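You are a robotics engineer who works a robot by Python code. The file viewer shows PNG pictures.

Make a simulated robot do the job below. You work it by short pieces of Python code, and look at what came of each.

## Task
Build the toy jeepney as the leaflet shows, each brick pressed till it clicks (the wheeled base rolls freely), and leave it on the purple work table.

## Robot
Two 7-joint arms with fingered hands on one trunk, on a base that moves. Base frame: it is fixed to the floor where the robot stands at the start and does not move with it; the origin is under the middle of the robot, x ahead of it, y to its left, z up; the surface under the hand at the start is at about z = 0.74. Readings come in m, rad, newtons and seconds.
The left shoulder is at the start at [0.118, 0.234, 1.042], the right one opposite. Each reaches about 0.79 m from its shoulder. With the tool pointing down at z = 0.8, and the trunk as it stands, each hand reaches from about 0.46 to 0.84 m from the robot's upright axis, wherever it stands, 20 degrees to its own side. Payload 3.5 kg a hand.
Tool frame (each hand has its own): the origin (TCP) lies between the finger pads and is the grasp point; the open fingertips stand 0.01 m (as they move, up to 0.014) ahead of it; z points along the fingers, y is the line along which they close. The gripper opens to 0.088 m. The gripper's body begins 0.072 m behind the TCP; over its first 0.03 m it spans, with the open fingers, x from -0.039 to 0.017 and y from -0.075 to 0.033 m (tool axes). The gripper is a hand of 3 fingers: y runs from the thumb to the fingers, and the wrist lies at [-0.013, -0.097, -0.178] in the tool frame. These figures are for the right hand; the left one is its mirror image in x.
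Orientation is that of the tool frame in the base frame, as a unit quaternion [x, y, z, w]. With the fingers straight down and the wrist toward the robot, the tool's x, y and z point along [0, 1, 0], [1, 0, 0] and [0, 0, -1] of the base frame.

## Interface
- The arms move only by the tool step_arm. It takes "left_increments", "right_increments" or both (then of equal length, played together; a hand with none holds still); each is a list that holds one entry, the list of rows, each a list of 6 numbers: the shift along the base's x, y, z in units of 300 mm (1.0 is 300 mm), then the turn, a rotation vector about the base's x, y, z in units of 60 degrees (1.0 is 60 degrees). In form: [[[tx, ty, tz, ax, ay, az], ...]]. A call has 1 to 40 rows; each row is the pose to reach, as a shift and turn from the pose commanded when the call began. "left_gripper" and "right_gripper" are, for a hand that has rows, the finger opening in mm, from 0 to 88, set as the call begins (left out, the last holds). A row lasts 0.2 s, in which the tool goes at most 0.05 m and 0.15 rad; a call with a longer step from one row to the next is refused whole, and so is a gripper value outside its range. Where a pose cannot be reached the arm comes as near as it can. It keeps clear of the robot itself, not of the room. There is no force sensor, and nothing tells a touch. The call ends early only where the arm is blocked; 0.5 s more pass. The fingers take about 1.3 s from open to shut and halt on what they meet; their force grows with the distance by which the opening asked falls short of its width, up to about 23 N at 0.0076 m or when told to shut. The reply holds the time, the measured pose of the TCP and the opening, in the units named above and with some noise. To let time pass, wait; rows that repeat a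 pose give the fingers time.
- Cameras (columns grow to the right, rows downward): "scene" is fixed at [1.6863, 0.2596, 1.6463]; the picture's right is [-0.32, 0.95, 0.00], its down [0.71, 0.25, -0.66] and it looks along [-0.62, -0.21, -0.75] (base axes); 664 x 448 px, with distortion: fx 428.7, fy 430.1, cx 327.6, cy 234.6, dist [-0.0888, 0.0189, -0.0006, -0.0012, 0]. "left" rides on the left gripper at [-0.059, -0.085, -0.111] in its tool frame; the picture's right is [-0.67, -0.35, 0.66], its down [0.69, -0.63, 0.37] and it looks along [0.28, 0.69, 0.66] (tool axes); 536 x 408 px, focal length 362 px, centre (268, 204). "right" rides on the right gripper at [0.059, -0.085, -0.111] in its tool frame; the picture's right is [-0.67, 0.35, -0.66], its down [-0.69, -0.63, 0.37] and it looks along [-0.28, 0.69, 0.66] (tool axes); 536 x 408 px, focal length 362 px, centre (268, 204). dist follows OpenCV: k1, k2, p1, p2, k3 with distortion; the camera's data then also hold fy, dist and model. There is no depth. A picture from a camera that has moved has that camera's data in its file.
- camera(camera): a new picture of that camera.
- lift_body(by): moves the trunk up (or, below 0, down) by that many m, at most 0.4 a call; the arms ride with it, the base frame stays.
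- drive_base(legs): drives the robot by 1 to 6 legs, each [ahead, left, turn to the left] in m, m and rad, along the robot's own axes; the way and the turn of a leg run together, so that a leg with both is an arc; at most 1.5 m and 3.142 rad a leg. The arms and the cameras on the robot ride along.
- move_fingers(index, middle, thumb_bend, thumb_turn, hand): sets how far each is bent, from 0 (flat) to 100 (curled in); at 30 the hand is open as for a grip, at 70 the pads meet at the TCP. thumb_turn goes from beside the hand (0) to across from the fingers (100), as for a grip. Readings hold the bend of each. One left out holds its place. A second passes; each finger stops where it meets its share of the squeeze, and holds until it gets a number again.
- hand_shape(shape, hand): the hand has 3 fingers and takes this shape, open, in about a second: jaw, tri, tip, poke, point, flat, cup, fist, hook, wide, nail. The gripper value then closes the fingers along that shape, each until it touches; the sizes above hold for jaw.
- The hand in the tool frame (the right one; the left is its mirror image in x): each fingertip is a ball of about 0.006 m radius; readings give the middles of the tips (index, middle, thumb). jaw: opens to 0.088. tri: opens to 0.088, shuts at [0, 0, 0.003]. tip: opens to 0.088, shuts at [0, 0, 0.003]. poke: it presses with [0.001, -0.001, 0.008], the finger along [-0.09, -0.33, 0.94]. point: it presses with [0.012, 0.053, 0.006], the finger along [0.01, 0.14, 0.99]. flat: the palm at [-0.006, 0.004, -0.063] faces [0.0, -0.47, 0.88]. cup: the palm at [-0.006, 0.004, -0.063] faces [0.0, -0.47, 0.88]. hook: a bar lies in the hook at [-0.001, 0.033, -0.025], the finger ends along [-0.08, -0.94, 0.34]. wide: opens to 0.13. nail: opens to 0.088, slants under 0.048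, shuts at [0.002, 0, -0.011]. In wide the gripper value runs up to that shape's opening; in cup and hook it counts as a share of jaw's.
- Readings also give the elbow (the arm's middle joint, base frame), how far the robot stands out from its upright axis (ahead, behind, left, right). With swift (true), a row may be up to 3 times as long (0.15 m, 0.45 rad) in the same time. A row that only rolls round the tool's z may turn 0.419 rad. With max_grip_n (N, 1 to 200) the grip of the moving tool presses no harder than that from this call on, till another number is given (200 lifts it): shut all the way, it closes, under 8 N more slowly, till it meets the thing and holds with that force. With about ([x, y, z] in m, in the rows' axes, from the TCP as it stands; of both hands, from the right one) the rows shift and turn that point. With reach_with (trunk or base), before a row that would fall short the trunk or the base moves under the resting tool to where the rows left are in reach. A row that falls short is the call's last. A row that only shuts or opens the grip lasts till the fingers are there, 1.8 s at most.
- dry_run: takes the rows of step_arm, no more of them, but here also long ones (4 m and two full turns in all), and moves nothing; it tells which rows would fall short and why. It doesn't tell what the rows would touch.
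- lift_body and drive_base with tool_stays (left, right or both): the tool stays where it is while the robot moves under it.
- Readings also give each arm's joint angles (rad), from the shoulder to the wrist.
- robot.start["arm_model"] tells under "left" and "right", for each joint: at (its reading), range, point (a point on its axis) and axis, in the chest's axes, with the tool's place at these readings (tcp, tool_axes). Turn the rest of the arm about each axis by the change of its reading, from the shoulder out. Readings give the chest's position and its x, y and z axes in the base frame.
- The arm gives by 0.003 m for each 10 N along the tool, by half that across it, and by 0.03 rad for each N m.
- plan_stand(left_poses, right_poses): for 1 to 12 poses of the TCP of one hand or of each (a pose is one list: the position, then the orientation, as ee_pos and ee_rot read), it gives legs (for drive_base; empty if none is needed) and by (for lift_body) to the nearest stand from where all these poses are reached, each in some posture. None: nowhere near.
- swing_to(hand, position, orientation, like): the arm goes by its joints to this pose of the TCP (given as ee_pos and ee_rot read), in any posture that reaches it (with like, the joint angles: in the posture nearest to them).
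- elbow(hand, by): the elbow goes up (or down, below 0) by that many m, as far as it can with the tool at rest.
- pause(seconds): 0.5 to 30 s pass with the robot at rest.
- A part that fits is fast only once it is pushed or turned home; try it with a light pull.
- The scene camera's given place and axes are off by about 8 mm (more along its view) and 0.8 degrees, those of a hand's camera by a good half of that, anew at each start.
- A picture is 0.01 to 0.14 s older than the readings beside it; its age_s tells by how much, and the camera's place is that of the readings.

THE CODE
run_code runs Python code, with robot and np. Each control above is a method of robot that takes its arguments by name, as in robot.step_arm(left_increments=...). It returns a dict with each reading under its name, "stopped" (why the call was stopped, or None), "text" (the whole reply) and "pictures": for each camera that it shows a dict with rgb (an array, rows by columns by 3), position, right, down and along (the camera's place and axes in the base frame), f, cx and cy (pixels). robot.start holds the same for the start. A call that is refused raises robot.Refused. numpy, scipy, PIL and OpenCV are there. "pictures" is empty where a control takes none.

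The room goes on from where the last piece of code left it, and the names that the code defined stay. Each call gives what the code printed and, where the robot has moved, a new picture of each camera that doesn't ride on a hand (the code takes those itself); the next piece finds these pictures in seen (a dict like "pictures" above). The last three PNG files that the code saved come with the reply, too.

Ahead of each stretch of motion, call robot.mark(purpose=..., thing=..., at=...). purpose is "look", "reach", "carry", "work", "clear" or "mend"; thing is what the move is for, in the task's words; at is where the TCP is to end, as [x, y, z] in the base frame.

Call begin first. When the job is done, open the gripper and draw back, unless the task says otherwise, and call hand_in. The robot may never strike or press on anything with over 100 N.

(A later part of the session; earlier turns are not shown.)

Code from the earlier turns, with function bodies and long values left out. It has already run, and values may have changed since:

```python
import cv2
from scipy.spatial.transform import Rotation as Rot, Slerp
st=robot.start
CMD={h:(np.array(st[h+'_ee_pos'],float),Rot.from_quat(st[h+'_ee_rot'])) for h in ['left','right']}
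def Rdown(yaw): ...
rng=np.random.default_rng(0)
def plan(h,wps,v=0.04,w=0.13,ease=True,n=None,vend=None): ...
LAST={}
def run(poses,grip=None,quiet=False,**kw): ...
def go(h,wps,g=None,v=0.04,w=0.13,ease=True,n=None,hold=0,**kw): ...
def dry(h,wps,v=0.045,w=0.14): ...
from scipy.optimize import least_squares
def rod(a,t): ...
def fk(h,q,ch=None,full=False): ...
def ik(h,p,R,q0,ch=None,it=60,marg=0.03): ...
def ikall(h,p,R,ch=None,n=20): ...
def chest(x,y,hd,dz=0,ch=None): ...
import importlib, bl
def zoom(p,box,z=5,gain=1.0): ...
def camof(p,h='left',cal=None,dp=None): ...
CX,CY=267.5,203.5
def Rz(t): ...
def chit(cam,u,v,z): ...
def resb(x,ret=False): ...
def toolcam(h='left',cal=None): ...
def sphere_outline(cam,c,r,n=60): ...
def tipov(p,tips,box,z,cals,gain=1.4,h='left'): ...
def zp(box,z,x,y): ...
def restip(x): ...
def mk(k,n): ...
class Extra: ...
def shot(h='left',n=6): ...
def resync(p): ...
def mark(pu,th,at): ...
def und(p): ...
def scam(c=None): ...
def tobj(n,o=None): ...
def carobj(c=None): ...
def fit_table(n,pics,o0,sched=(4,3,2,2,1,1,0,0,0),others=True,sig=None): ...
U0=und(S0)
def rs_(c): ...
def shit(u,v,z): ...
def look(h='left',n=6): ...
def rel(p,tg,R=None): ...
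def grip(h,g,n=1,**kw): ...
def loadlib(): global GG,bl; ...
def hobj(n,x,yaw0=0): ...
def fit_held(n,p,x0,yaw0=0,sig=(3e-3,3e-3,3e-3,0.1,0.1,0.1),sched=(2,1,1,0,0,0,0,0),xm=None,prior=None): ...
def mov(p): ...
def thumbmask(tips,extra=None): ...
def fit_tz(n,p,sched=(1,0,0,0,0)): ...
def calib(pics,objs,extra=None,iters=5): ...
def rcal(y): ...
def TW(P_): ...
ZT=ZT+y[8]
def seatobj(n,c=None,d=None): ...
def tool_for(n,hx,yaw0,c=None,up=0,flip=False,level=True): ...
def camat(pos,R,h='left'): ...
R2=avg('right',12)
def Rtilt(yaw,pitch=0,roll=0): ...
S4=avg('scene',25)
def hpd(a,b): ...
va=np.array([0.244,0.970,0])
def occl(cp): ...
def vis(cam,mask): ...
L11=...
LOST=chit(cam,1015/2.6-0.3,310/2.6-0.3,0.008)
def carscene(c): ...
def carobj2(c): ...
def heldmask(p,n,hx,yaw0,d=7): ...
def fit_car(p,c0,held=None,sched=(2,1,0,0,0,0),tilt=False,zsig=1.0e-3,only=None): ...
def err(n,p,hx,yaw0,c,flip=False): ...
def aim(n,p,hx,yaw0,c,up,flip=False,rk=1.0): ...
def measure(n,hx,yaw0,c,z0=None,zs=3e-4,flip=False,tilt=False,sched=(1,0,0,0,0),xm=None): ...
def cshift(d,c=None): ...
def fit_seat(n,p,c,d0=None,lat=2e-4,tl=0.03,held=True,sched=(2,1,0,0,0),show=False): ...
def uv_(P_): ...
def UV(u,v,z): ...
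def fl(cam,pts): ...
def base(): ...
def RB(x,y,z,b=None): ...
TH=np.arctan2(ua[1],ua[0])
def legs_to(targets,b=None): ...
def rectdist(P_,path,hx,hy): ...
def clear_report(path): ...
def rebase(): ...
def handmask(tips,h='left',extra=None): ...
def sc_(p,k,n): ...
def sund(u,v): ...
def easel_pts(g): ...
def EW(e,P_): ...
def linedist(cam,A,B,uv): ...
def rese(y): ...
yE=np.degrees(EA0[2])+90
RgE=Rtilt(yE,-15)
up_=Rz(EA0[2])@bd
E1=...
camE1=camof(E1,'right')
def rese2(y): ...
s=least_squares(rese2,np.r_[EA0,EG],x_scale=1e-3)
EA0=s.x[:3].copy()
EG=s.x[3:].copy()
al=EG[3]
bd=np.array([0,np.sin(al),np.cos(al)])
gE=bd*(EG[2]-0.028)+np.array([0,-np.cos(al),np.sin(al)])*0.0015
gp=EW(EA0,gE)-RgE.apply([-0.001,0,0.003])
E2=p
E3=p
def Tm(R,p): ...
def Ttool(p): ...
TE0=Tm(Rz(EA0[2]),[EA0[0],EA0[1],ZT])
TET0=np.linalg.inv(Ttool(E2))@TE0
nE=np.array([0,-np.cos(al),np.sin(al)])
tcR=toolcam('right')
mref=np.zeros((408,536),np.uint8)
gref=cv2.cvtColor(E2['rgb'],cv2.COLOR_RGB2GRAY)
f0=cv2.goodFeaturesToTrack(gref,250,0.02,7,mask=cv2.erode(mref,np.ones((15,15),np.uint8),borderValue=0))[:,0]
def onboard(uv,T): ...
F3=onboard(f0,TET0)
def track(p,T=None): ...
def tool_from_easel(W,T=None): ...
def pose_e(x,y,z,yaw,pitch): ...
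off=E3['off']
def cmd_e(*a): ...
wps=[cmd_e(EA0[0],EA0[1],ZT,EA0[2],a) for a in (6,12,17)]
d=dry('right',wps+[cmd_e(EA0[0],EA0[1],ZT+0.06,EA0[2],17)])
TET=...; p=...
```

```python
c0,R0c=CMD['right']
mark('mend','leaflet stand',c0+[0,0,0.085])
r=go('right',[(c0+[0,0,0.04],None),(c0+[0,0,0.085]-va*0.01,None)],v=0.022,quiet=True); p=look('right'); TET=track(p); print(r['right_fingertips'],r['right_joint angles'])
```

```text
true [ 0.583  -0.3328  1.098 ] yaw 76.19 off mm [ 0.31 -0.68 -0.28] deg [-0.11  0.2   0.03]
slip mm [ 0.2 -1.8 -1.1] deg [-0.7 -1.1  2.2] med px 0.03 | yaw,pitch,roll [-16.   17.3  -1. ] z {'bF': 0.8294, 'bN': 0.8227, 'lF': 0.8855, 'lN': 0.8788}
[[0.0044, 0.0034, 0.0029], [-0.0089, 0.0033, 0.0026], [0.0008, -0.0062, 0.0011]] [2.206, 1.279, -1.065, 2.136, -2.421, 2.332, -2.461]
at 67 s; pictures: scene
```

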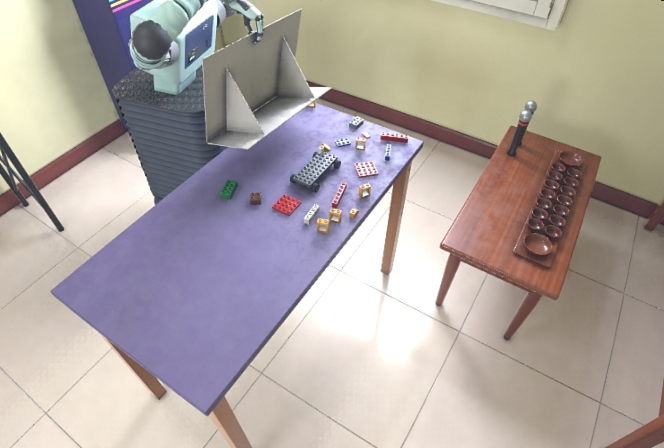

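```python
L,path=legs_to([(1.55,-0.66,103),(1.83,-0.42,105),(1.82,-0.12,118)]); print(L); clear_report(path)
mark('mend','white round brick',LOST+[0,0,0.26])
r=robot.drive_base(legs=L); LAST['r']=r; print(r['stopped'],r['clock'],uv_(np.r_[base()[:2],0]),np.degrees(base()[2]-TH))
rebase(); p=shot('right',12); E4=p; TET=track(p); pl_=shot('left',6)
print(bl.proj3(camof(p,'right'),LOST),bl.proj3(camof(pl_),LOST))
bl.tile([zoom(p,(0,0,536,408),1.6),zoom(pl_,(0,0,536,408),1.1)],'a.png')
```

```text
[[-0.2140809066108283, -0.9233031123350581, -0.00974443070329345], [0.16517722442411917, -0.32983267988051007, 0.03490658503988664], [0.28345955789250304, -0.10088439006815793, 0.22689280275926293]]
legs 0.089 top edge 0.101 vmin -0.66 umin 0.6
None 76.3 [ 1.8068 -0.1227  0.    ] 117.13741449765693
left [1.3598 0.2059 1.0908] 78.2
right [1.7399 0.3567 1.0974] 89.9
slip mm [-0.9 -3.  -0.9] deg [-4.7 -0.3  0.3] med px 0.03 | yaw,pitch,roll [-0.5 21.3 -0.2] z {'bF': 0.8223, 'bN': 0.8212, 'lF': 0.8909, 'lN': 0.8898}
[[ 58.0863 275.3409]] [[521.8861 185.2912]]
at 76 s; pictures: scene, a.png
```

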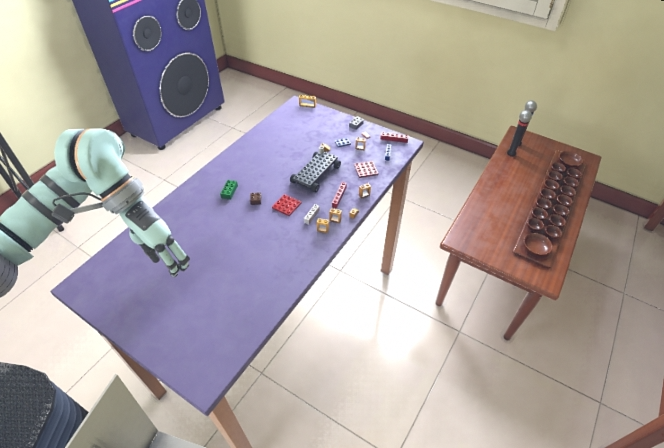

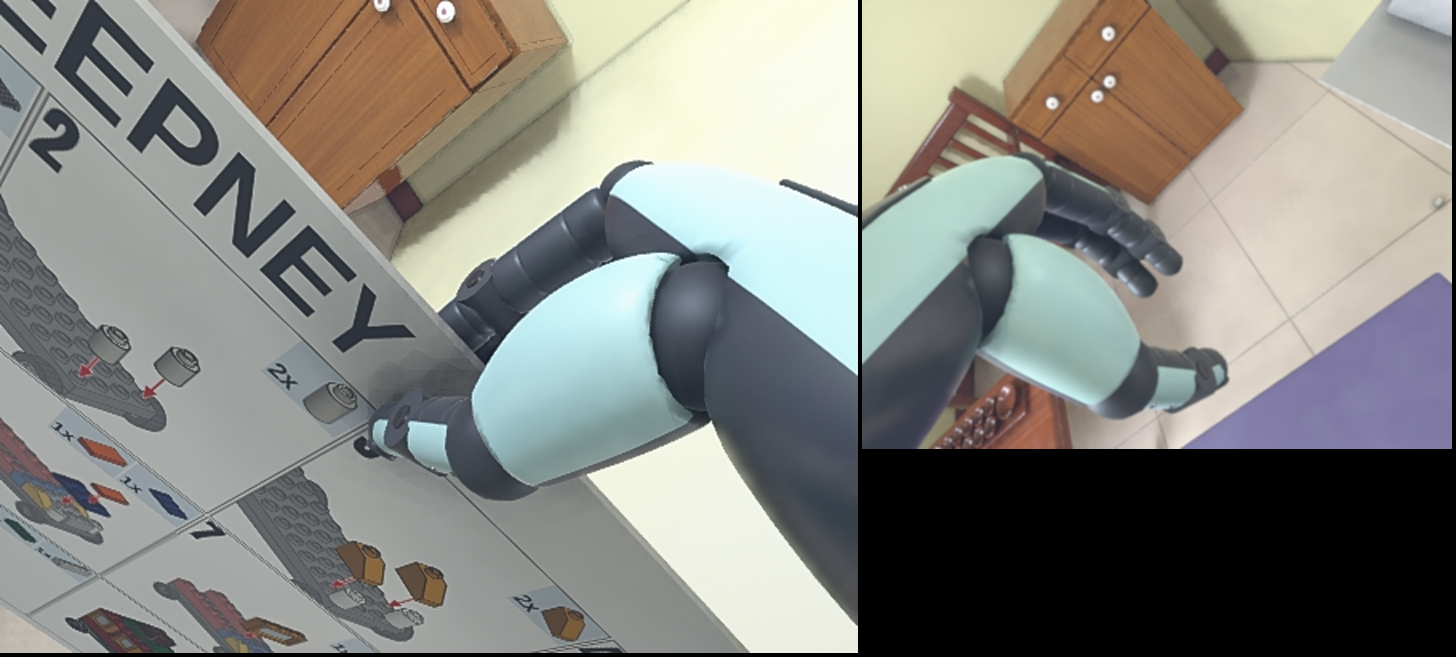

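```python
pl_=shot('left',20); E4l=pl_
def blob(p,uv,rad=7):
    x0,y0=int(uv[0])-rad,int(uv[1])-rad; a=p['rgb'][y0:y0+2*rad+1,x0:x0+2*rad+1].astype(float); bgc=np.median(a.reshape(-1,3),0)
    w=np.clip((a[...,2]-a[...,0])-(bgc[2]-bgc[0])-3,0,None); yy,xx=np.mgrid[:2*rad+1,:2*rad+1]; return np.array([x0+(w*xx).sum()/w.sum(),y0+(w*yy).sum()/w.sum()])
u1=blob(pl_,(523,184)); u2=blob(L11,(390,119)); A1=chit(camof(pl_),*u1,0.008); A2=chit(camof(L11),*u2,0.008); print(A1,A2)
Wp=np.array([chit(camof(L11),u/2.6-.3,v/2.6-.3,0) for u,v in ((897,168),(830,330),(772,485),(690,700))]+[chit(camof(pl_),(u-862)/1.1,v/1.1,0) for u,v in ((1235,62),(1335,63))]); print(Wp)
cW=Wp.mean(0); tW=np.linalg.svd(Wp-cW)[2][0]; tW*=np.sign(tW[1]); nW=np.array([tW[1],-tW[0],0]); LOST=(A1+A2)/2; DW=(cW-LOST)@nW; print(np.degrees(np.arctan2(nW[1],nW[0])),DW,((Wp-cW)@nW).round(4))
O_=LOST*[1,1,0]
def NT(n,t,z=0): return O_+nW*n+tW*t+[0,0,z]
def nt_(P_): return np.array([(P_-O_)@nW,(P_-O_)@tW,P_[2]]).round(4)
YN=np.arctan2(nW[1],nW[0])
print('jamb',[nt_(chit(camof(L11),u/2.6,v/2.6,0)) for u,v in ((910,130),(936,62),(938,46))],'leg',nt_(UV(1.42,0.245,0)),'robot',nt_(np.r_[base()[:2],0]))
bl.tile([zoom(pl_,(505,168,536,200),14),zoom(L11,(300,0,400,80),5)],'a.png')
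CH=(np.array(st['chest position']),np.array(st['chest axes']).T)
q_now=np.array(LAST['r']['right_joint angles'])
for hdg in (10,20,30):
  for cn,ct in ((-0.15,-0.60),(-0.15,-0.56),(-0.08,-0.58),(0.0,-0.58),(0.05,-0.58)):
    c=NT(cn,ct); ch=chest(c[0],c[1],np.degrees(YN)+90+hdg,-0.125); o=[]
    for n_ in np.arange(-0.10,0.45,0.05):
        best=9
        for j in range(3):
            q,e=ik('right',NT(n_,-0.06,0.245),Rtilt(np.degrees(YN),-10),np.array([0.5,0.3,0,0.7,0,0.6,0])+rng.normal(size=7)*0.5,ch,it=40); best=min(best,e)
        if best<1e-3: o.append(round(n_,2))
    print(hdg,cn,ct,o[:1],o[-1:])
```

```text
[1.7693 0.2398 0.008 ] [1.7596 0.2401 0.008 ]
[[2.2505 0.1129 0.    ]
 [2.1884 0.4354 0.    ]
 [2.1068 0.7543 0.    ]
 [1.9918 1.2255 0.    ]
 [1.9945 1.3608 0.    ]
 [2.0967 0.8559 0.    ]]
12.310145031536486 0.4499376898426271 [-0.0022  0.0059 -0.0058 -0.0177  0.0138  0.0059]
jamb [array([ 0.4509, -0.3004,  0.    ]), array([ 0.454 , -0.4311,  0.    ]), array([ 0.4673, -0.4628,  0.    ])] leg [-0.3941 -0.271   0.    ] robot [-0.212  -0.7721  0.    ]
10 -0.15 -0.6 [] []
10 -0.15 -0.56 [np.float64(0.0)] [np.float64(0.25)]
10 -0.08 -0.58 [np.float64(0.15)] [np.float64(0.25)]
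10 0.0 -0.58 [np.float64(0.25)] [np.float64(0.3)]
10 0.05 -0.58 [np.float64(0.3)] [np.float64(0.35)]
20 -0.15 -0.6 [np.float64(0.0)] [np.float64(0.2)]
20 -0.15 -0.56 [np.float64(-0.05)] [np.float64(0.25)]
20 -0.08 -0.58 [np.float64(0.05)] [np.float64(0.3)]
20 0.0 -0.58 [np.float64(0.1)] [np.float64(0.35)]
20 0.05 -0.58 [np.float64(0.15)] [np.float64(0.4)]
30 -0.15 -0.6 [np.float64(-0.1)] [np.float64(0.2)]
30 -0.15 -0.56 [np.float64(-0.1)] [np.float64(0.3)]
30 -0.08 -0.58 [np.float64(-0.05)] [np.float64(0.3)]
30 0.0 -0.58 [np.float64(0.05)] [np.float64(0.4)]
30 0.05 -0.58 [np.float64(0.1)] [np.float64(0.4)]
at 76 s; pictures: a.png
```

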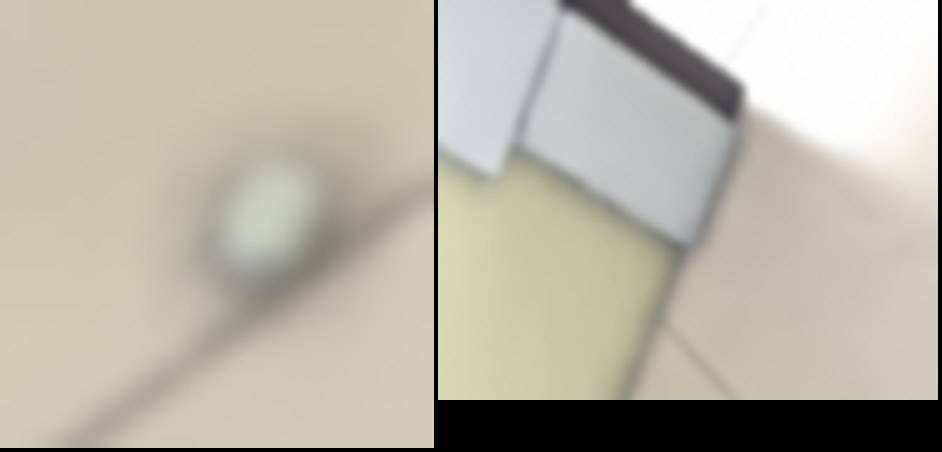

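```python
print(LAST['r']['stands out'],LAST['r']['right_elbow'],LAST['r']['right_joint angles'])
def boxov(im,cam,b,hx,hy,zs,und_=False):
    for z in zs:
        P_=np.array([RB(x,y,z,b) for x,y in ((hx,hy),(hx,-hy),(-hx,-hy),(-hx,hy),(hx,hy))]); uv=bl.proj3(cam,P_)
        yield uv
ims=[]
for pic,cam,b,box,z in ((dict(rgb=und(S4)),scam(),[0.096,0.0384,-0.48],(350,165,455,265),6),(dict(rgb=U0),scam(),[-0.0036,0.0004,0],(360,140,445,240),6),(R2,camof(R2,'right'),[0.096,0.0384,-0.48],(240,290,440,408),4)):
    im=zoom(pic,box,z,1.2)
    for uv,col in zip(boxov(im,cam,np.array(b),0.237,0.19,(0.0,0.2)),((0,255,0),(255,0,0))): cv2.polylines(im,[((uv-box[:2]+0.5)*z).astype(np.int32)],False,col,1,cv2.LINE_AA)
    ims.append(im)
bl.tile(ims,'a.png')
print('leg',nt_(chit(camof(L11),1368/2.6,143/2.6,0)),nt_(chit(camof(L11),1393/2.6,128/2.6,0)),'corner',nt_(chit(camof(pl_),(1438-862)/1.1,273/1.1,ZT)),nt_(shit(208,413,ZT)))
```

```text
[0.555, 0.249, 0.56, 0.485] [2.0607, -0.1658, 1.1932] [2.206, 1.281, -1.065, 2.14, -2.421, 2.334, -2.459]
leg [-0.4077 -0.2563  0.    ] [-0.4273 -0.2733  0.    ] corner [-0.3412 -0.2585  0.7396] [-0.3435 -0.2444  0.7396]
at 76 s; pictures: a.png
```

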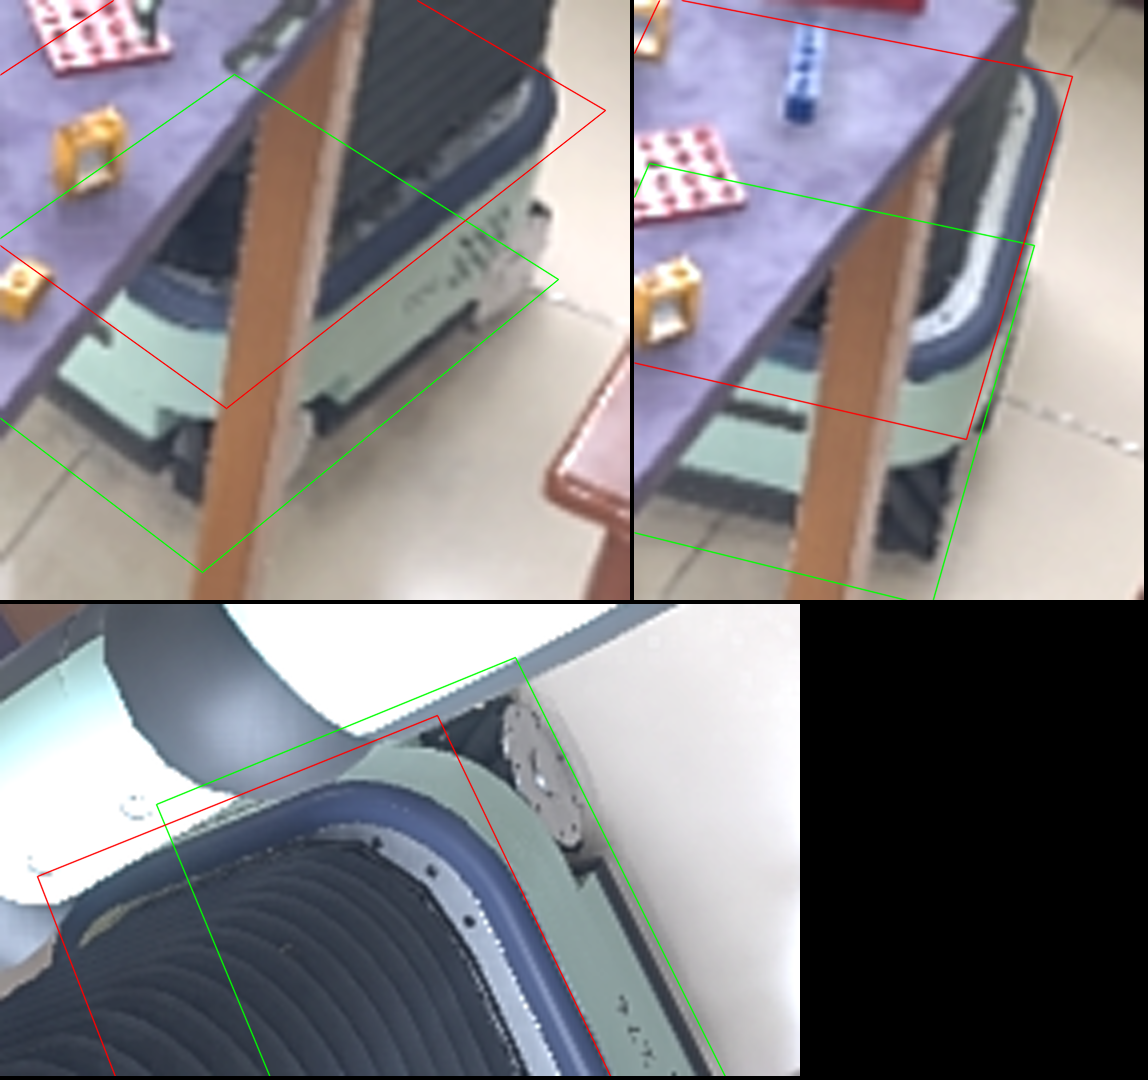

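```python
def nt2uv(n,t,h): q=uv_(NT(n,t)); return (q[0],q[1],h+np.degrees(YN-TH))
def where(): b=base(); print('robot n,t',nt_(np.r_[b[:2],0])[:2],'hd',round(np.degrees(b[2]-YN),1),'t',LAST['r']['clock'],LAST['r']['stopped'])
def clear2(path):
    legs=[(1.405,0.25),(1.43,-0.21)]; edge=[(u,0.285) for u in np.linspace(0.37,1.47,45)]+[(1.47,v) for v in np.linspace(-.275,.285,23)]
    print('legs',round(min(rectdist(l,path,0.235,0.18) for l in legs)-0.03,3),'top',round(min(rectdist(e,path,0.18,0.16) for e in edge),3),'brick',round(rectdist(uv_(LOST)[:2],path,0.235,0.18)-0.012,3))
dd=np.array([-0.593,0.805]); M_=np.array([-0.1835,-0.135])
L,path=legs_to([nt2uv(*(M_-0.34*dd),126.4)]); print(L); clear2(path)
r=robot.drive_base(legs=L); LAST['r']=r; where(); print((nt_(np.r_[base()[:2],0])[:2]-M_)@[0.805,0.593])
L,path=legs_to([nt2uv(*(M_+0.30*dd),126.4),nt2uv(-0.44,0.24,75),nt2uv(-0.535,0.20,0)]); print(L); clear2(path)
```

```text
[[0.2752020816837426, -0.3400107055680499, 0.6229487367191657]]
legs 0.126 top 0.113 brick 0.104
robot n,t [ 0.0175 -0.4119] hd 126.6 t 79.1 None
-0.002396699999999948
[[0.6416885364904941, -0.004104944014304476, -0.00305126328083416], [0.1509008553635552, 0.05431352688927325, -0.897099235525086], [-0.10729588278025431, 0.0279552242447585, -1.308996938995747]]
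legs 0.041 top 0.03 brick 0.036
at 79 s; pictures: scene
```

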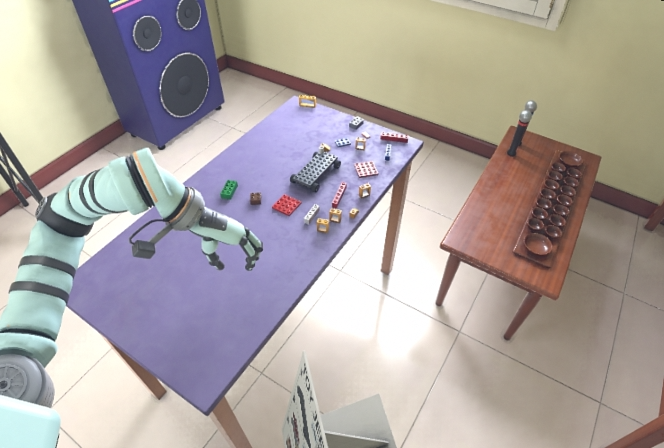

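```python
r=robot.drive_base(legs=L); LAST['r']=r; where()
rebase(); p=shot('right',6); TET=track(p); pl_=shot('left',15); E5l=pl_
uv=bl.proj3(camof(pl_),LOST)[0]; print(uv,nt_(pl_['pos']),nt_(p['pos']))
bl.tile([zoom(pl_,(0,0,536,408),1.6)],'a.png')
```

```text
robot n,t [-0.5349  0.2024] hd -1.2 t 88.6 None
left [1.4323 1.0466 1.0909] -14.0
right [1.5639 0.6594 1.0974] -2.3
slip mm [-0.6 -2.5 -0.8] deg [-3.2 -2.   4.1] med px 0.03 | yaw,pitch,roll [-96.2  19.9  -1.6] z {'bF': 0.8284, 'bN': 0.8172, 'lF': 0.8927, 'lN': 0.8815}
[622.6572 219.6237] [-0.027   0.4414  1.0909] [-0.0815  0.0361  1.0974]
at 89 s; pictures: scene, a.png
```

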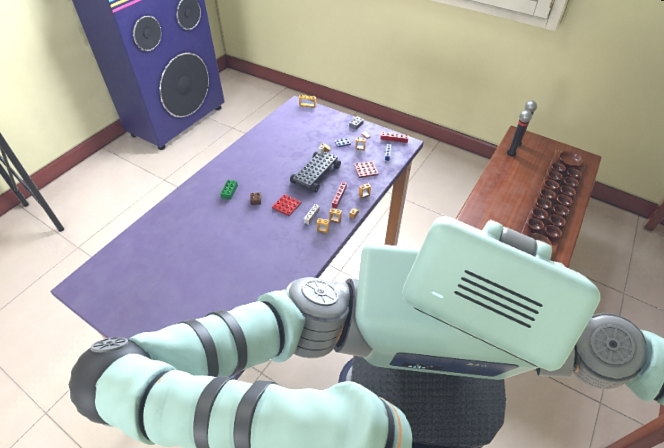

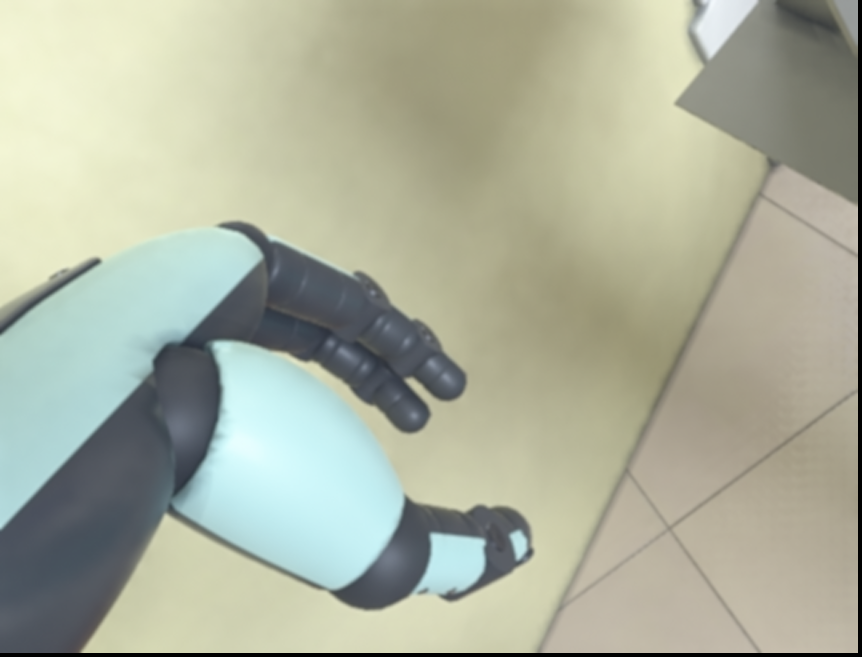

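```python
r=robot.lift_body(by=-0.125); LAST['r']=r; print(r['stopped'],r['trunk travel left (down, up)'],r['chest position'],r['chest axes'],r['stands out'])
rebase(); p=shot('right',6); TET=track(p); off=np.zeros(3)
def cmd_n(nlip,t,z,pitch,yaw=0,T=None):
    """stand with its lip (when flat) at nlip"""
    q=NT(nlip-EG[1],t,z); return tool_from_easel(pose_e(q[0],q[1],z,YN-np.pi/2+np.radians(yaw),pitch),T)
hdw=np.degrees(YN)
wr=[cmd_n(-0.02,0.01,0.45,20),cmd_n(-0.035,0,0.15,20),cmd_n(-0.04,0,0.03,16)]
print([nt_(w[0]) for w in wr],nt_(cmd_n(-0.04,0,0,0)[0]))
d1=dry('right',wr+[cmd_n(-0.04,0,0,12),cmd_n(-0.04,0,0,0),cmd_n(0.02,0,0,0)])
wl=[(RB(0.48,0.24,0.72),Rdown(hdw-55)),(RB(0.47,0.22,0.47),Rdown(hdw-75))]
d2=dry('left',wl)
```

```text
None [-0.001, 0.454] [1.3255, 0.3502, 0.8838] [[0.8411, 0.1649, -0.5151], [-0.1926, 0.9813, -0.0004], [0.5054, 0.0995, 0.8571]] [0.553, 0.262, 0.568, 0.488]
left [1.4296 1.045  0.969 ] -13.8
right [1.5619 0.6592 0.9748] -2.3
slip mm [-0.6 -2.5 -0.8] deg [-3.6 -1.8  4.4] med px 0.03 | yaw,pitch,roll [-96.5  20.2  -1.4] z {'bF': 0.7048, 'bN': 0.6951, 'lF': 0.77, 'lN': 0.7603}
[array([-0.1625,  0.0106,  0.7267]), array([-0.1775,  0.0006,  0.4267]), array([-0.1633,  0.0006,  0.3027])] [-0.0907  0.0006  0.2441]
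20 right hand would fall short: row 1, 2, 3, 4, 5, 6, 7, 8, 9, 10, 11, 12, 13, 14, 15, 16, 17, 18, 19, 20 (row 1: the arm would meet the robot's body; short by 0.005 m and 0.0 rad; another posture of the arm reaches the last pose; with reach_with the robot looks for a place from which the rows are in reach)
right fingertips at the last pose, as now bent (base frame): [[1.738, 0.238, 0.239], [1.741, 0.224, 0.239], [1.731, 0.232, 0.243]]
12 every row is in reach
left fingertips at the last pose, as now bent (base frame): [[1.624, 0.609, 0.464], [1.637, 0.615, 0.465], [1.607, 0.653, 0.465]]
at 91 s; pictures: scene
```

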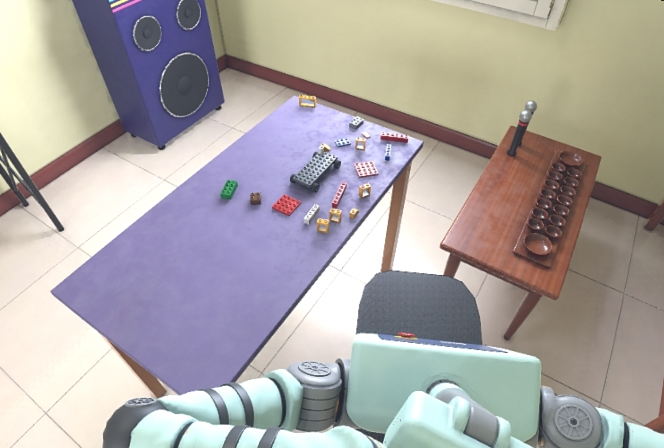

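```python
CHlow=(np.array(LAST['r']['chest position']),np.array(LAST['r']['chest axes']).T)
wr=[cmd_n(0.09,0,0.52,20,-3),cmd_n(0.05,0,0.28,20),cmd_n(-0.025,0,0.08,18),cmd_n(-0.04,0,0.02,15)]
print([nt_(w[0]) for w in wr])
d1=dry('right',wr+[cmd_n(-0.04,0,0,12),cmd_n(-0.04,0,0,0),cmd_n(0.02,0,0,0)])
```

```text
[array([-0.0525, -0.0018,  0.7967]), array([-0.0925,  0.0006,  0.5567]), array([-0.1579,  0.0006,  0.3549]), array([-0.1586,  0.0006,  0.2916])]
20 right hand would fall short: row 5, 6, 7, 8, 9, 10, 11, 12, 13, 14, 15, 16, 17, 18, 19, 20 (row 5: joint 4, 5 at its end (1 is at the shoulder); short by 0.045 m and 0.035 rad; another posture of the arm reaches the last pose; with reach_with the robot looks for a place from which the rows are in reach)
right fingertips at the last pose, as now bent (base frame): [[1.738, 0.238, 0.239], [1.741, 0.224, 0.239], [1.731, 0.232, 0.243]]
at 91 s; pictures: scene
```

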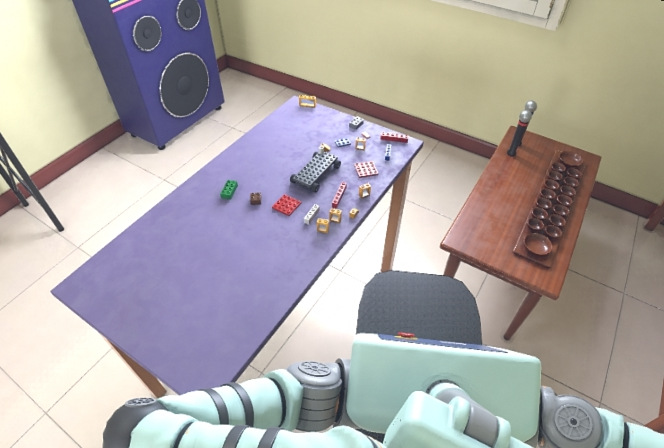

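```python
print(LAST['r']['right_joint angles'])
for a,b,c,yw in ((0.14,0.14,0.05,0),(0.18,0.16,0.05,0),(0.18,0.16,0.05,-15),(0.2,0.2,0.08,0)):
    wr=[cmd_n(a,-0.02,0.56,20,yw-3),cmd_n(b,-0.02,0.36,20,yw),cmd_n(c,0,0.15,19,yw/2),cmd_n(-0.04,0,0.02,15)]
    d1=dry('right',wr+[cmd_n(-0.04,0,0,12),cmd_n(-0.04,0,0,0),cmd_n(0.02,0,0,0)])
```

```text
[2.869, 1.386, -1.297, 2.199, -2.197, 2.381, -2.417]
21 right hand would fall short: row 10, 11, 12, 13, 14, 15, 16, 17, 18, 19, 20, 21 (row 10: joint 5 at its end (1 is at the shoulder); short by 0.038 m and 0.0 rad; another posture of the arm reaches the last pose; with reach_with the robot looks for a place from which the rows are in reach)
right fingertips at the last pose, as now bent (base frame): [[1.738, 0.238, 0.239], [1.741, 0.224, 0.239], [1.731, 0.232, 0.243]]
22 right hand would fall short: row 11, 12, 13, 14, 15, 16, 17, 18, 19, 20, 21, 22 (row 11: joint 5 at its end (1 is at the shoulder); short by 0.038 m and 0.0 rad; another posture of the arm reaches the last pose; with reach_with the robot looks for a place from which the rows are in reach)
right fingertips at the last pose, as now bent (base frame): [[1.738, 0.238, 0.239], [1.741, 0.224, 0.239], [1.731, 0.232, 0.243]]
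22 right hand would fall short: row 10, 11, 12, 13, 14, 15, 16, 17, 18, 19, 20, 21, 22 (row 10: joint 5 at its end (1 is at the shoulder); short by 0.017 m and 0.0 rad; another posture of the arm reaches the last pose; with reach_with the robot looks for a place from which the rows are in reach)
right fingertips at the last pose, as now bent (base frame): [[1.738, 0.238, 0.239], [1.741, 0.224, 0.239], [1.731, 0.232, 0.243]]
22 right hand would fall short: row 11, 12, 13, 14, 15, 16, 17, 18, 19, 20, 21, 22 (row 11: joint 5 at its end (1 is at the shoulder); short by 0.013 m and 0.0 rad; another posture of the arm reaches the last pose; with reach_with the robot looks for a place from which the rows are in reach)
right fingertips at the last pose, as now bent (base frame): [[1.738, 0.238, 0.239], [1.741, 0.224, 0.239], [1.731, 0.232, 0.243]]
at 91 s; pictures: scene
```

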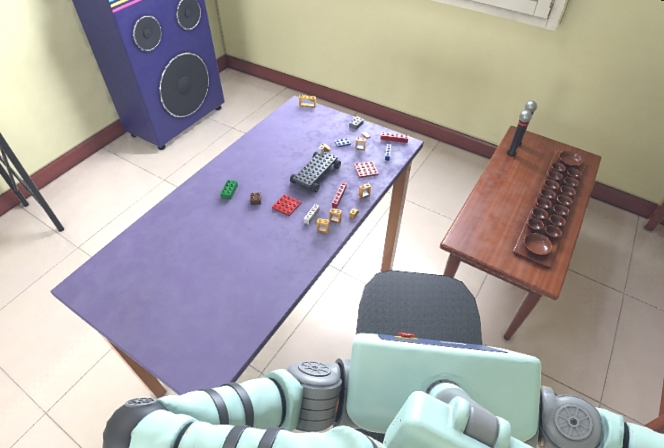

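```python
def swivel(h,q,ch):
    pts=fk(h,q,ch,True)[2]; S,E,W=pts[1],pts[3],pts[5]; a=(W-S)/np.linalg.norm(W-S); e=E-S; e-=a*(e@a); b=base(); return (Rz(-b[2])@e).round(2)
b=base()
for nm,(P_,R_) in dict(z64=cmd_n(0.14,-0.02,0.36,20),z43=cmd_n(0.05,0,0.15,19),z29=cmd_n(-0.04,0,0.02,15),flat=cmd_n(-0.04,0,0,0),flat2=cmd_n(0.02,0,0,0)).items():
    sol=ikall('right',P_,R_,CHlow,60); sol=[q for q in sol if q[0]<2.6 and q[1]<1.6 and abs(q[2])<2.0]
    print(nm,(Rz(-b[2])@(P_-[b[0],b[1],0])).round(2))
    for sg in (1,-1):
        ss=sorted([q for q in sol if q[5]*sg>0],key=lambda q:q[2])
        for q in ss[::max(1,len(ss)//4)]: print('   ',q.round(2),'elbow off',swivel('right',q,CHlow))
```

```text
z64 [ 0.54 -0.21  0.64]
    [ 1.43  1.53 -1.1   2.43 -2.8   1.36 -2.13] elbow off [ 0.   -0.26  0.04]
    [ 1.17  1.45 -0.79  2.42 -2.83  1.48 -2.29] elbow off [-0.   -0.26 -0.  ]
    [ 1.16  1.44 -0.77  2.42 -2.83  1.49 -2.3 ] elbow off [-0.   -0.26 -0.  ]
    [ 1.16  1.44 -0.77  2.42 -2.83  1.49 -2.3 ] elbow off [-0.   -0.26 -0.  ]
    [ 0.9  -0.25  0.42  2.4   1.95  2.54  1.7 ] elbow off [-0.05  0.1  -0.24]
    [ 0.97 -0.36  0.52  2.41  1.91  2.48  1.61] elbow off [-0.04  0.13 -0.22]
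    [ 0.97 -0.37  0.52  2.41  1.9   2.48  1.6 ] elbow off [-0.04  0.13 -0.22]
    [ 1.2   1.46 -0.82  2.42  1.17 -1.47  1.72] elbow off [-0.   -0.26  0.  ]
    [ 0.86  1.15 -0.35  2.4   1.25 -1.8   1.57] elbow off [-0.02 -0.24 -0.1 ]
    [ 0.87 -0.18  0.37  2.4   0.91 -2.56  0.69] elbow off [-0.05  0.08 -0.25]
    [ 0.97 -0.36  0.51  2.41  0.71 -2.48  0.41] elbow off [-0.04  0.13 -0.22]
    [ 0.97 -0.37  0.53  2.41  0.69 -2.47  0.39] elbow off [-0.04  0.13 -0.22]
z43 [ 0.45 -0.19  0.43]
    [ 0.31  0.7  -0.48  2.18  2.79  1.3  -2.7 ] elbow off [-0.12 -0.19 -0.1 ]
    [ 0.26  0.62 -0.41  2.18  2.79  1.3  -2.81] elbow off [-0.14 -0.17 -0.11]
    [ 0.22  0.49 -0.32  2.17  2.79  1.3  -2.97] elbow off [-0.16 -0.14 -0.13]
    [ 0.15  0.19 -0.13  2.17  2.8   1.31  2.95] elbow off [-0.19 -0.06 -0.14]
    [ 0.15  0.18 -0.13  2.17  2.8   1.31  2.94] elbow off [-0.19 -0.06 -0.14]
    [ 0.75  1.11 -1.09  2.2   0.33 -1.31  1.83] elbow off [-0.   -0.25 -0.02]
    [ 0.27  0.64 -0.42  2.18  0.37 -1.3   1.08] elbow off [-0.13 -0.17 -0.11]
    [ 0.15  0.19 -0.14  2.17  0.39 -1.31  0.54] elbow off [-0.19 -0.06 -0.14]
    [ 0.14 -0.18  0.08  2.17  0.4  -1.32  0.11] elbow off [-0.2   0.04 -0.14]
z29 [ 0.38 -0.19  0.29]
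    [ 0.81  0.94 -1.49  1.81  2.5   1.13 -1.6 ] elbow off [ 0.04 -0.21  0.  ]
    [ 0.62  0.9  -1.23  1.81  2.53  1.05 -1.79] elbow off [-0.01 -0.21 -0.01]
    [ 0.27  0.68 -0.72  1.79  2.64  0.9  -2.28] elbow off [-0.1  -0.18 -0.04]
    [ 0.62  0.9  -1.23  1.81 -0.05 -1.05  1.92] elbow off [-0.01 -0.21 -0.01]
    [ 0.17  0.54 -0.55  1.79  0.01 -0.85  1.07] elbow off [-0.14 -0.15 -0.05]
    [ 0.07  0.32 -0.33  1.78  0.1  -0.8   0.68] elbow off [-0.18 -0.1  -0.07]
    [ 0.02  0.06 -0.11  1.78  0.23 -0.79  0.23] elbow off [-0.2  -0.03 -0.07]
    [ 0.06 -0.37  0.29  1.78  0.44 -0.85 -0.45] elbow off [-0.18  0.09 -0.06]
flat [ 0.45 -0.19  0.24]
    [ 0.44 -0.15  0.28  1.39  2.83  1.09  2.57] elbow off [-0.14  0.04 -0.08]
    [ 0.49 -0.26  0.46  1.39  2.78  1.09  2.41] elbow off [-0.13  0.07 -0.07]
    [ 0.54 -0.34  0.6   1.39  2.75  1.08  2.3 ] elbow off [-0.12  0.09 -0.07]
    [ 1.1   0.8  -1.61  1.41  0.48 -0.75  1.78] elbow off [ 0.05 -0.16  0.02]
    [ 0.64  0.63 -0.82  1.4   0.54 -0.93  1.1 ] elbow off [-0.06 -0.15 -0.04]
    [ 0.42  0.18 -0.14  1.39  0.42 -1.07  0.44] elbow off [-0.14 -0.05 -0.08]
    [ 0.44 -0.13  0.26  1.39  0.29 -1.09  0.05] elbow off [-0.14  0.03 -0.08]
    [ 0.48 -0.25  0.43  1.39  0.24 -1.09 -0.12] elbow off [-0.13  0.06 -0.08]
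    [ 0.49 -0.26  0.45  1.39  0.23 -1.09 -0.13] elbow off [-0.13  0.07 -0.07]
flat2 [ 0.51 -0.19  0.24]
    [ 0.98  0.69 -1.2   1.2  -2.83  0.76 -2.3 ] elbow off [-0.   -0.14 -0.01]
    [ 0.98  0.69 -1.2   1.2  -2.83  0.76 -2.3 ] elbow off [-0.   -0.14 -0.01]
    [ 0.97  0.69 -1.2   1.2  -2.83  0.76 -2.3 ] elbow off [-0.01 -0.14 -0.01]
    [ 0.64 -0.08  0.31  1.19  2.83  1.08  2.63] elbow off [-0.11  0.03 -0.08]
    [ 0.74 -0.26  0.67  1.19  2.7   1.06  2.37] elbow off [-0.1   0.07 -0.07]
    [ 0.99  0.7  -1.24  1.21  0.7  -0.75  1.27] elbow off [-0.   -0.14 -0.01]
    [ 0.67  0.4  -0.45  1.19  0.58 -0.99  0.69] elbow off [-0.08 -0.09 -0.06]
    [ 0.61  0.13 -0.03  1.18  0.42 -1.06  0.35] elbow off [-0.11 -0.03 -0.08]
    [ 0.61  0.02  0.15  1.19  0.34 -1.08  0.2 ] elbow off [-0.11  0.   -0.08]
    [ 0.65 -0.11  0.37  1.19  0.25 -1.08  0.03] elbow off [-0.11  0.03 -0.08]
at 91 s; pictures: none, as the robot has not moved
```

```python
def bestq5(x,y,z,yr,pitch):
    P_=RB(x,y,z); R_=Rtilt(np.degrees(b[2])+yr,pitch); best=None
    for sw in ((1.5,1.3,-1.6),(1.0,0.8,-1.2),(0.6,0.7,-0.7),(1.6,0.9,-2.2),(0.4,0.3,-0.3)):
        q,e=ik('right',P_,R_,np.array([*sw,1.5,-2.3,1.0,-2.0+(-yr)/57.]),CHlow,it=40,marg=0.06)
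        if e<1e-3 and q[5]>0.25 and q[4]<0 and (best is None or q[4]>best[4]): best=q
    return best
for yr in (0,-30,-60):
    print('yaw',yr)
    for z,pi_ in ((0.6,5),(0.42,5),(0.29,2),(0.245,-13)):
        s_=''
        for y in (-0.35,-0.2,-0.05,0.08):
            s_+=' | y%.2f: '%y+' '.join('%.2f'%x if bestq5(x,y,z,yr,pi_) is not None else ' -  ' for x in (0.40,0.46,0.52,0.58,0.64))
        print(z,s_)
```

```text
yaw 0
0.6  | y-0.35:  -    -   0.52 0.58 0.64 | y-0.20:  -    -    -    -    -   | y-0.05:  -   0.46 0.52 0.58 0.64 | y0.08: 0.40 0.46 0.52 0.58 0.64
0.42  | y-0.35:  -    -    -    -    -   | y-0.20:  -    -    -    -    -   | y-0.05:  -    -    -    -    -   | y0.08: 0.40 0.46 0.52 0.58 0.64
0.29  | y-0.35:  -    -    -    -   0.64 | y-0.20:  -    -    -    -    -   | y-0.05:  -    -    -    -   0.64 | y0.08:  -   0.46 0.52 0.58  -  
0.245  | y-0.35:  -    -   0.52 0.58  -   | y-0.20:  -    -    -   0.58 0.64 | y-0.05:  -    -   0.52 0.58  -   | y0.08: 0.40 0.46  -    -    -  
yaw -30
0.6  | y-0.35:  -    -    -    -   0.64 | y-0.20:  -    -   0.52 0.58 0.64 | y-0.05: 0.40 0.46 0.52 0.58 0.64 | y0.08: 0.40 0.46 0.52 0.58 0.64
0.42  | y-0.35:  -    -    -    -    -   | y-0.20:  -    -    -    -   0.64 | y-0.05: 0.40 0.46 0.52 0.58 0.64 | y0.08: 0.40 0.46 0.52 0.58 0.64
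0.29  | y-0.35:  -    -    -    -    -   | y-0.20:  -    -    -    -   0.64 | y-0.05: 0.40 0.46 0.52 0.58 0.64 | y0.08: 0.40 0.46 0.52  -    -  
0.245  | y-0.35:  -    -    -   0.58  -   | y-0.20:  -    -   0.52 0.58 0.64 | y-0.05: 0.40 0.46 0.52 0.58  -   | y0.08: 0.40 0.46  -    -    -  
yaw -60
0.6  | y-0.35:  -    -   0.52 0.58 0.64 | y-0.20:  -   0.46 0.52 0.58 0.64 | y-0.05: 0.40 0.46 0.52 0.58 0.64 | y0.08: 0.40 0.46 0.52 0.58 0.64
0.42  | y-0.35:  -    -    -   0.58 0.64 | y-0.20: 0.40 0.46 0.52 0.58 0.64 | y-0.05: 0.40 0.46 0.52 0.58 0.64 | y0.08: 0.40 0.46 0.52  -    -  
0.29  | y-0.35:  -    -   0.52 0.58 0.64 | y-0.20: 0.40 0.46 0.52 0.58 0.64 | y-0.05: 0.40 0.46 0.52 0.58  -   | y0.08:  -    -    -    -    -  
0.245  | y-0.35:  -   0.46 0.52 0.58  -   | y-0.20: 0.40 0.46 0.52 0.58  -   | y-0.05: 0.40 0.46 0.52  -    -   | y0.08: 0.40  -    -    -    -
at 91 s; pictures: none, as the robot has not moved
```

```python
def cmd_g(x,y,yr,z,pitch,T=None,hp=None):
    """stand placed so that, when flat, the grip is over robot point x,y; lip yr deg from the heading"""
    b=base(); a=b[2]+np.radians(yr); q=RB(x,y,z)-0.137*np.array([np.cos(a),np.sin(a),0]); return tool_from_easel(pose_e(q[0],q[1],z,a-np.pi/2,pitch),T)
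for yr,y_ in ((-30,-0.085),(-35,-0.085),(-35,-0.06)):
    wr=[cmd_g(0.64,-0.14,-20,0.56,20),cmd_g(0.62,y_-0.02,yr,0.34,20),cmd_g(0.53,y_-0.01,yr,0.13,19),cmd_g(0.475,y_,yr,0.02,15)]
    d1=dry('right',wr+[cmd_g(0.475,y_,yr,0,12),cmd_g(0.475,y_,yr,0,0),cmd_g(0.555,-0.115,-22,0,0)])
```

```text
21 every row is in reach
right fingertips at the last pose, as now bent (base frame): [[1.773, 0.322, 0.239], [1.769, 0.308, 0.239], [1.763, 0.319, 0.243]]
21 every row is in reach
right fingertips at the last pose, as now bent (base frame): [[1.773, 0.322, 0.239], [1.769, 0.308, 0.239], [1.763, 0.319, 0.243]]
22 every row is in reach
right fingertips at the last pose, as now bent (base frame): [[1.773, 0.322, 0.239], [1.769, 0.308, 0.239], [1.763, 0.319, 0.243]]
at 91 s; pictures: scene
```

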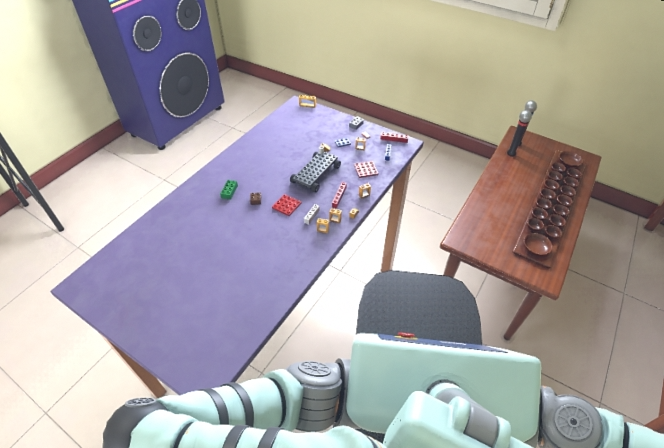

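```python
yr,y_=-30,-0.085
wr=[cmd_g(0.64,-0.14,-20,0.56,20),cmd_g(0.62,y_-0.02,yr,0.34,20),cmd_g(0.54,y_-0.01,yr,0.13,19),cmd_g(0.48,y_,yr,0.03,17)]
hb=np.degrees(base()[2]); wl=[(RB(0.62,0.27,0.78),Rdown(hb-65)),(RB(0.67,0.23,0.56),Rdown(hb-105))]
d2=dry('left',wl); d1=dry('right',wr)
if 'every row' in d1['text'] and 'every row' in d2['text']:
    mark('mend','white round brick',wr[-1][0])
    pr_=plan('right',wr,v=0.04); r=run({'left':plan('left',wl,n=len(pr_)),'right':pr_}); print(r['right_joint angles'])
    p=look('right'); TET=track(p); pl_=shot('left',15); print({k:nt_(v).tolist() for k,v in p['EP'].items()}); uv=bl.proj3(camof(pl_),LOST)[0]; print(uv)
    u,v=uv.astype(int); bl.tile([zoom(pl_,(0,0,536,408),1.6),zoom(pl_,(u-20,v-20,u+20,v+20),10),zoom(p,(0,0,536,408),1.1)],'a.png')
```

```text
11 every row is in reach
left fingertips at the last pose, as now bent (base frame): [[1.805, 0.657, 0.554], [1.82, 0.656, 0.555], [1.814, 0.704, 0.555]]
17 every row is in reach
right fingertips at the last pose, as now bent (base frame): [[1.622, 0.361, 0.299], [1.616, 0.348, 0.299], [1.611, 0.359, 0.3]]
left at [1.8115 0.6804 0.5582] err mm [-0.4  2.  -1.8] deg [-0.01 -0.23  0.1 ] w 0.0321 rows 20 t 95.8
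right at [1.6171 0.3577 0.3022] err mm [ 2.8 -0.2 -1.6] deg [-0.2  -0.03  0.43] w 0.0 rows 20 t 95.8
[1.749, 0.049, -2.461, 1.55, -2.876, 1.478, -0.527]
true [1.6169 0.3581 0.3013] yaw -14.01 off mm [ 2.61  0.25 -2.55] deg [0.06 0.02 0.19]
slip mm [-0.5 -2.4 -0.6] deg [-3.6 -2.8  3.7] med px 0.04 | yaw,pitch,roll [-107.7   17.    -1. ] z {'bF': 0.0329, 'bN': 0.0256, 'lF': 0.088, 'lN': 0.0807}
{'bF': [-0.2806, -0.0077, 0.0329], 'bN': [-0.0688, 0.3544, 0.0256], 'lF': [-0.1241, -0.0981, 0.088], 'lN': [0.0876, 0.264, 0.0807], 'tF': [-0.2194, -0.0374, 0.3288], 'tN': [-0.0077, 0.3246, 0.3215]}
[368.7742 180.0229]
at 96 s; pictures: scene, a.png
```

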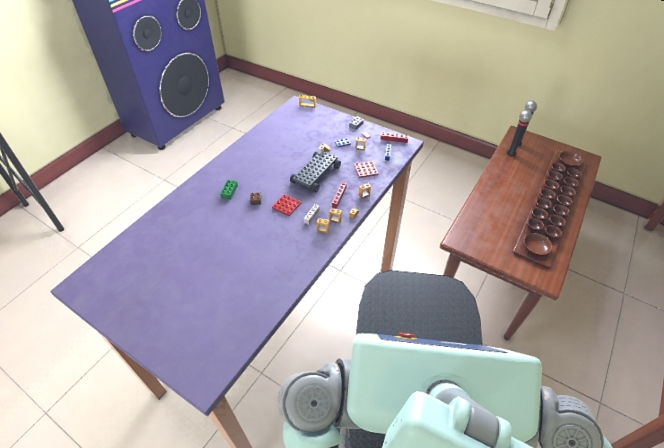

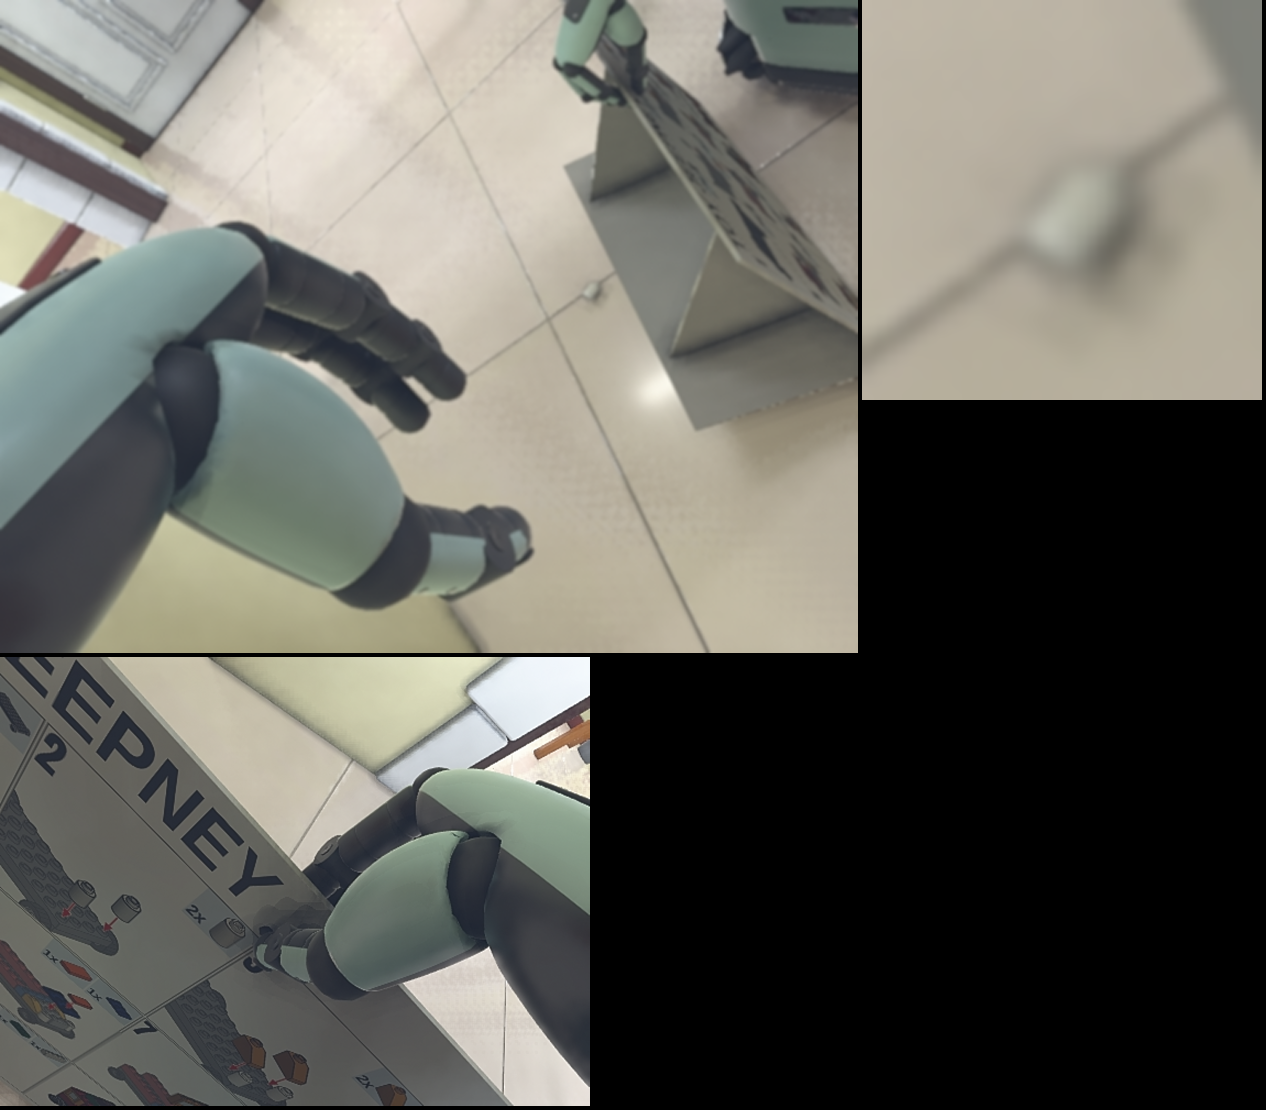

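```python
TETs=TET.copy()
def flat_T(T):
    """the stand's pose in the hand with its roll and yaw slip taken out"""
    D=T@np.linalg.inv(TET0); rv=cv2.Rodrigues(D[:3,:3])[0].ravel(); return Tm(cv2.Rodrigues(rv*[1,0.3,0.7])[0],D[:3,3])@TET0
TF=flat_T(TET)
wr=[cmd_g(0.48,-0.09,-30,0.002,13,TF),cmd_g(0.48,-0.09,-30,0.0,7,TF),cmd_g(0.48,-0.09,-30,0.0,2.0,TF)]
for ex_ in ([cmd_g(0.55,-0.125,-22,0,1.2,TF),cmd_g(0.61,-0.16,-10,0,1.2,TF)],[cmd_g(0.55,-0.125,-22,0,1.2,TF),cmd_g(0.61,-0.16,-10,0,1.2,TF),cmd_g(0.61,-0.16,-10,0,10,TF),cmd_g(0.61,-0.16,-10,0,18,TF)]):
    d1=dry('right',wr+ex_)
d1=dry('right',wr)
if 'every row' in d1['text']:
    r=go('right',wr,v=0.022,quiet=True,hold=1); print(r['right_joint angles'])
    p=look('right'); TET=track(p); pl_=shot('left',10); bl.tile([zoom(pl_,(300,0,536,300),3)],'a.png')
```

```text
6 every row is in reach
right fingertips at the last pose, as now bent (base frame): [[1.828, 0.289, 0.242], [1.828, 0.276, 0.242], [1.821, 0.283, 0.246]]
8 right hand would fall short: row 8 (row 8: joint 3, 5 at its end (1 is at the shoulder); short by 0.041 m and 0.14 rad; another posture of the arm reaches the last pose; with reach_with the robot looks for a place from which the rows are in reach)
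right fingertips at the last pose, as now bent (base frame): [[1.752, 0.287, 0.271], [1.752, 0.274, 0.27], [1.744, 0.281, 0.272]]
3 every row is in reach
right fingertips at the last pose, as now bent (base frame): [[1.686, 0.334, 0.244], [1.681, 0.322, 0.244], [1.676, 0.332, 0.247]]
[1.592, 0.311, -2.297, 1.251, -2.698, 0.929, -0.764]
true [1.6835 0.3315 0.2457] yaw -15.87 off mm [ 3.2   0.8  -3.24] deg [-0.03 -0.08  0.03]
slip mm [-0.6 -2.5 -0.7] deg [-3.5 -0.7  3.3] med px 0.03 | yaw,pitch,roll [-109.6    2.    -0.1] z {'bF': -0.0009, 'bN': -0.0014, 'lF': 0.0057, 'lN': 0.0053}
at 97 s; pictures: scene, a.png
```

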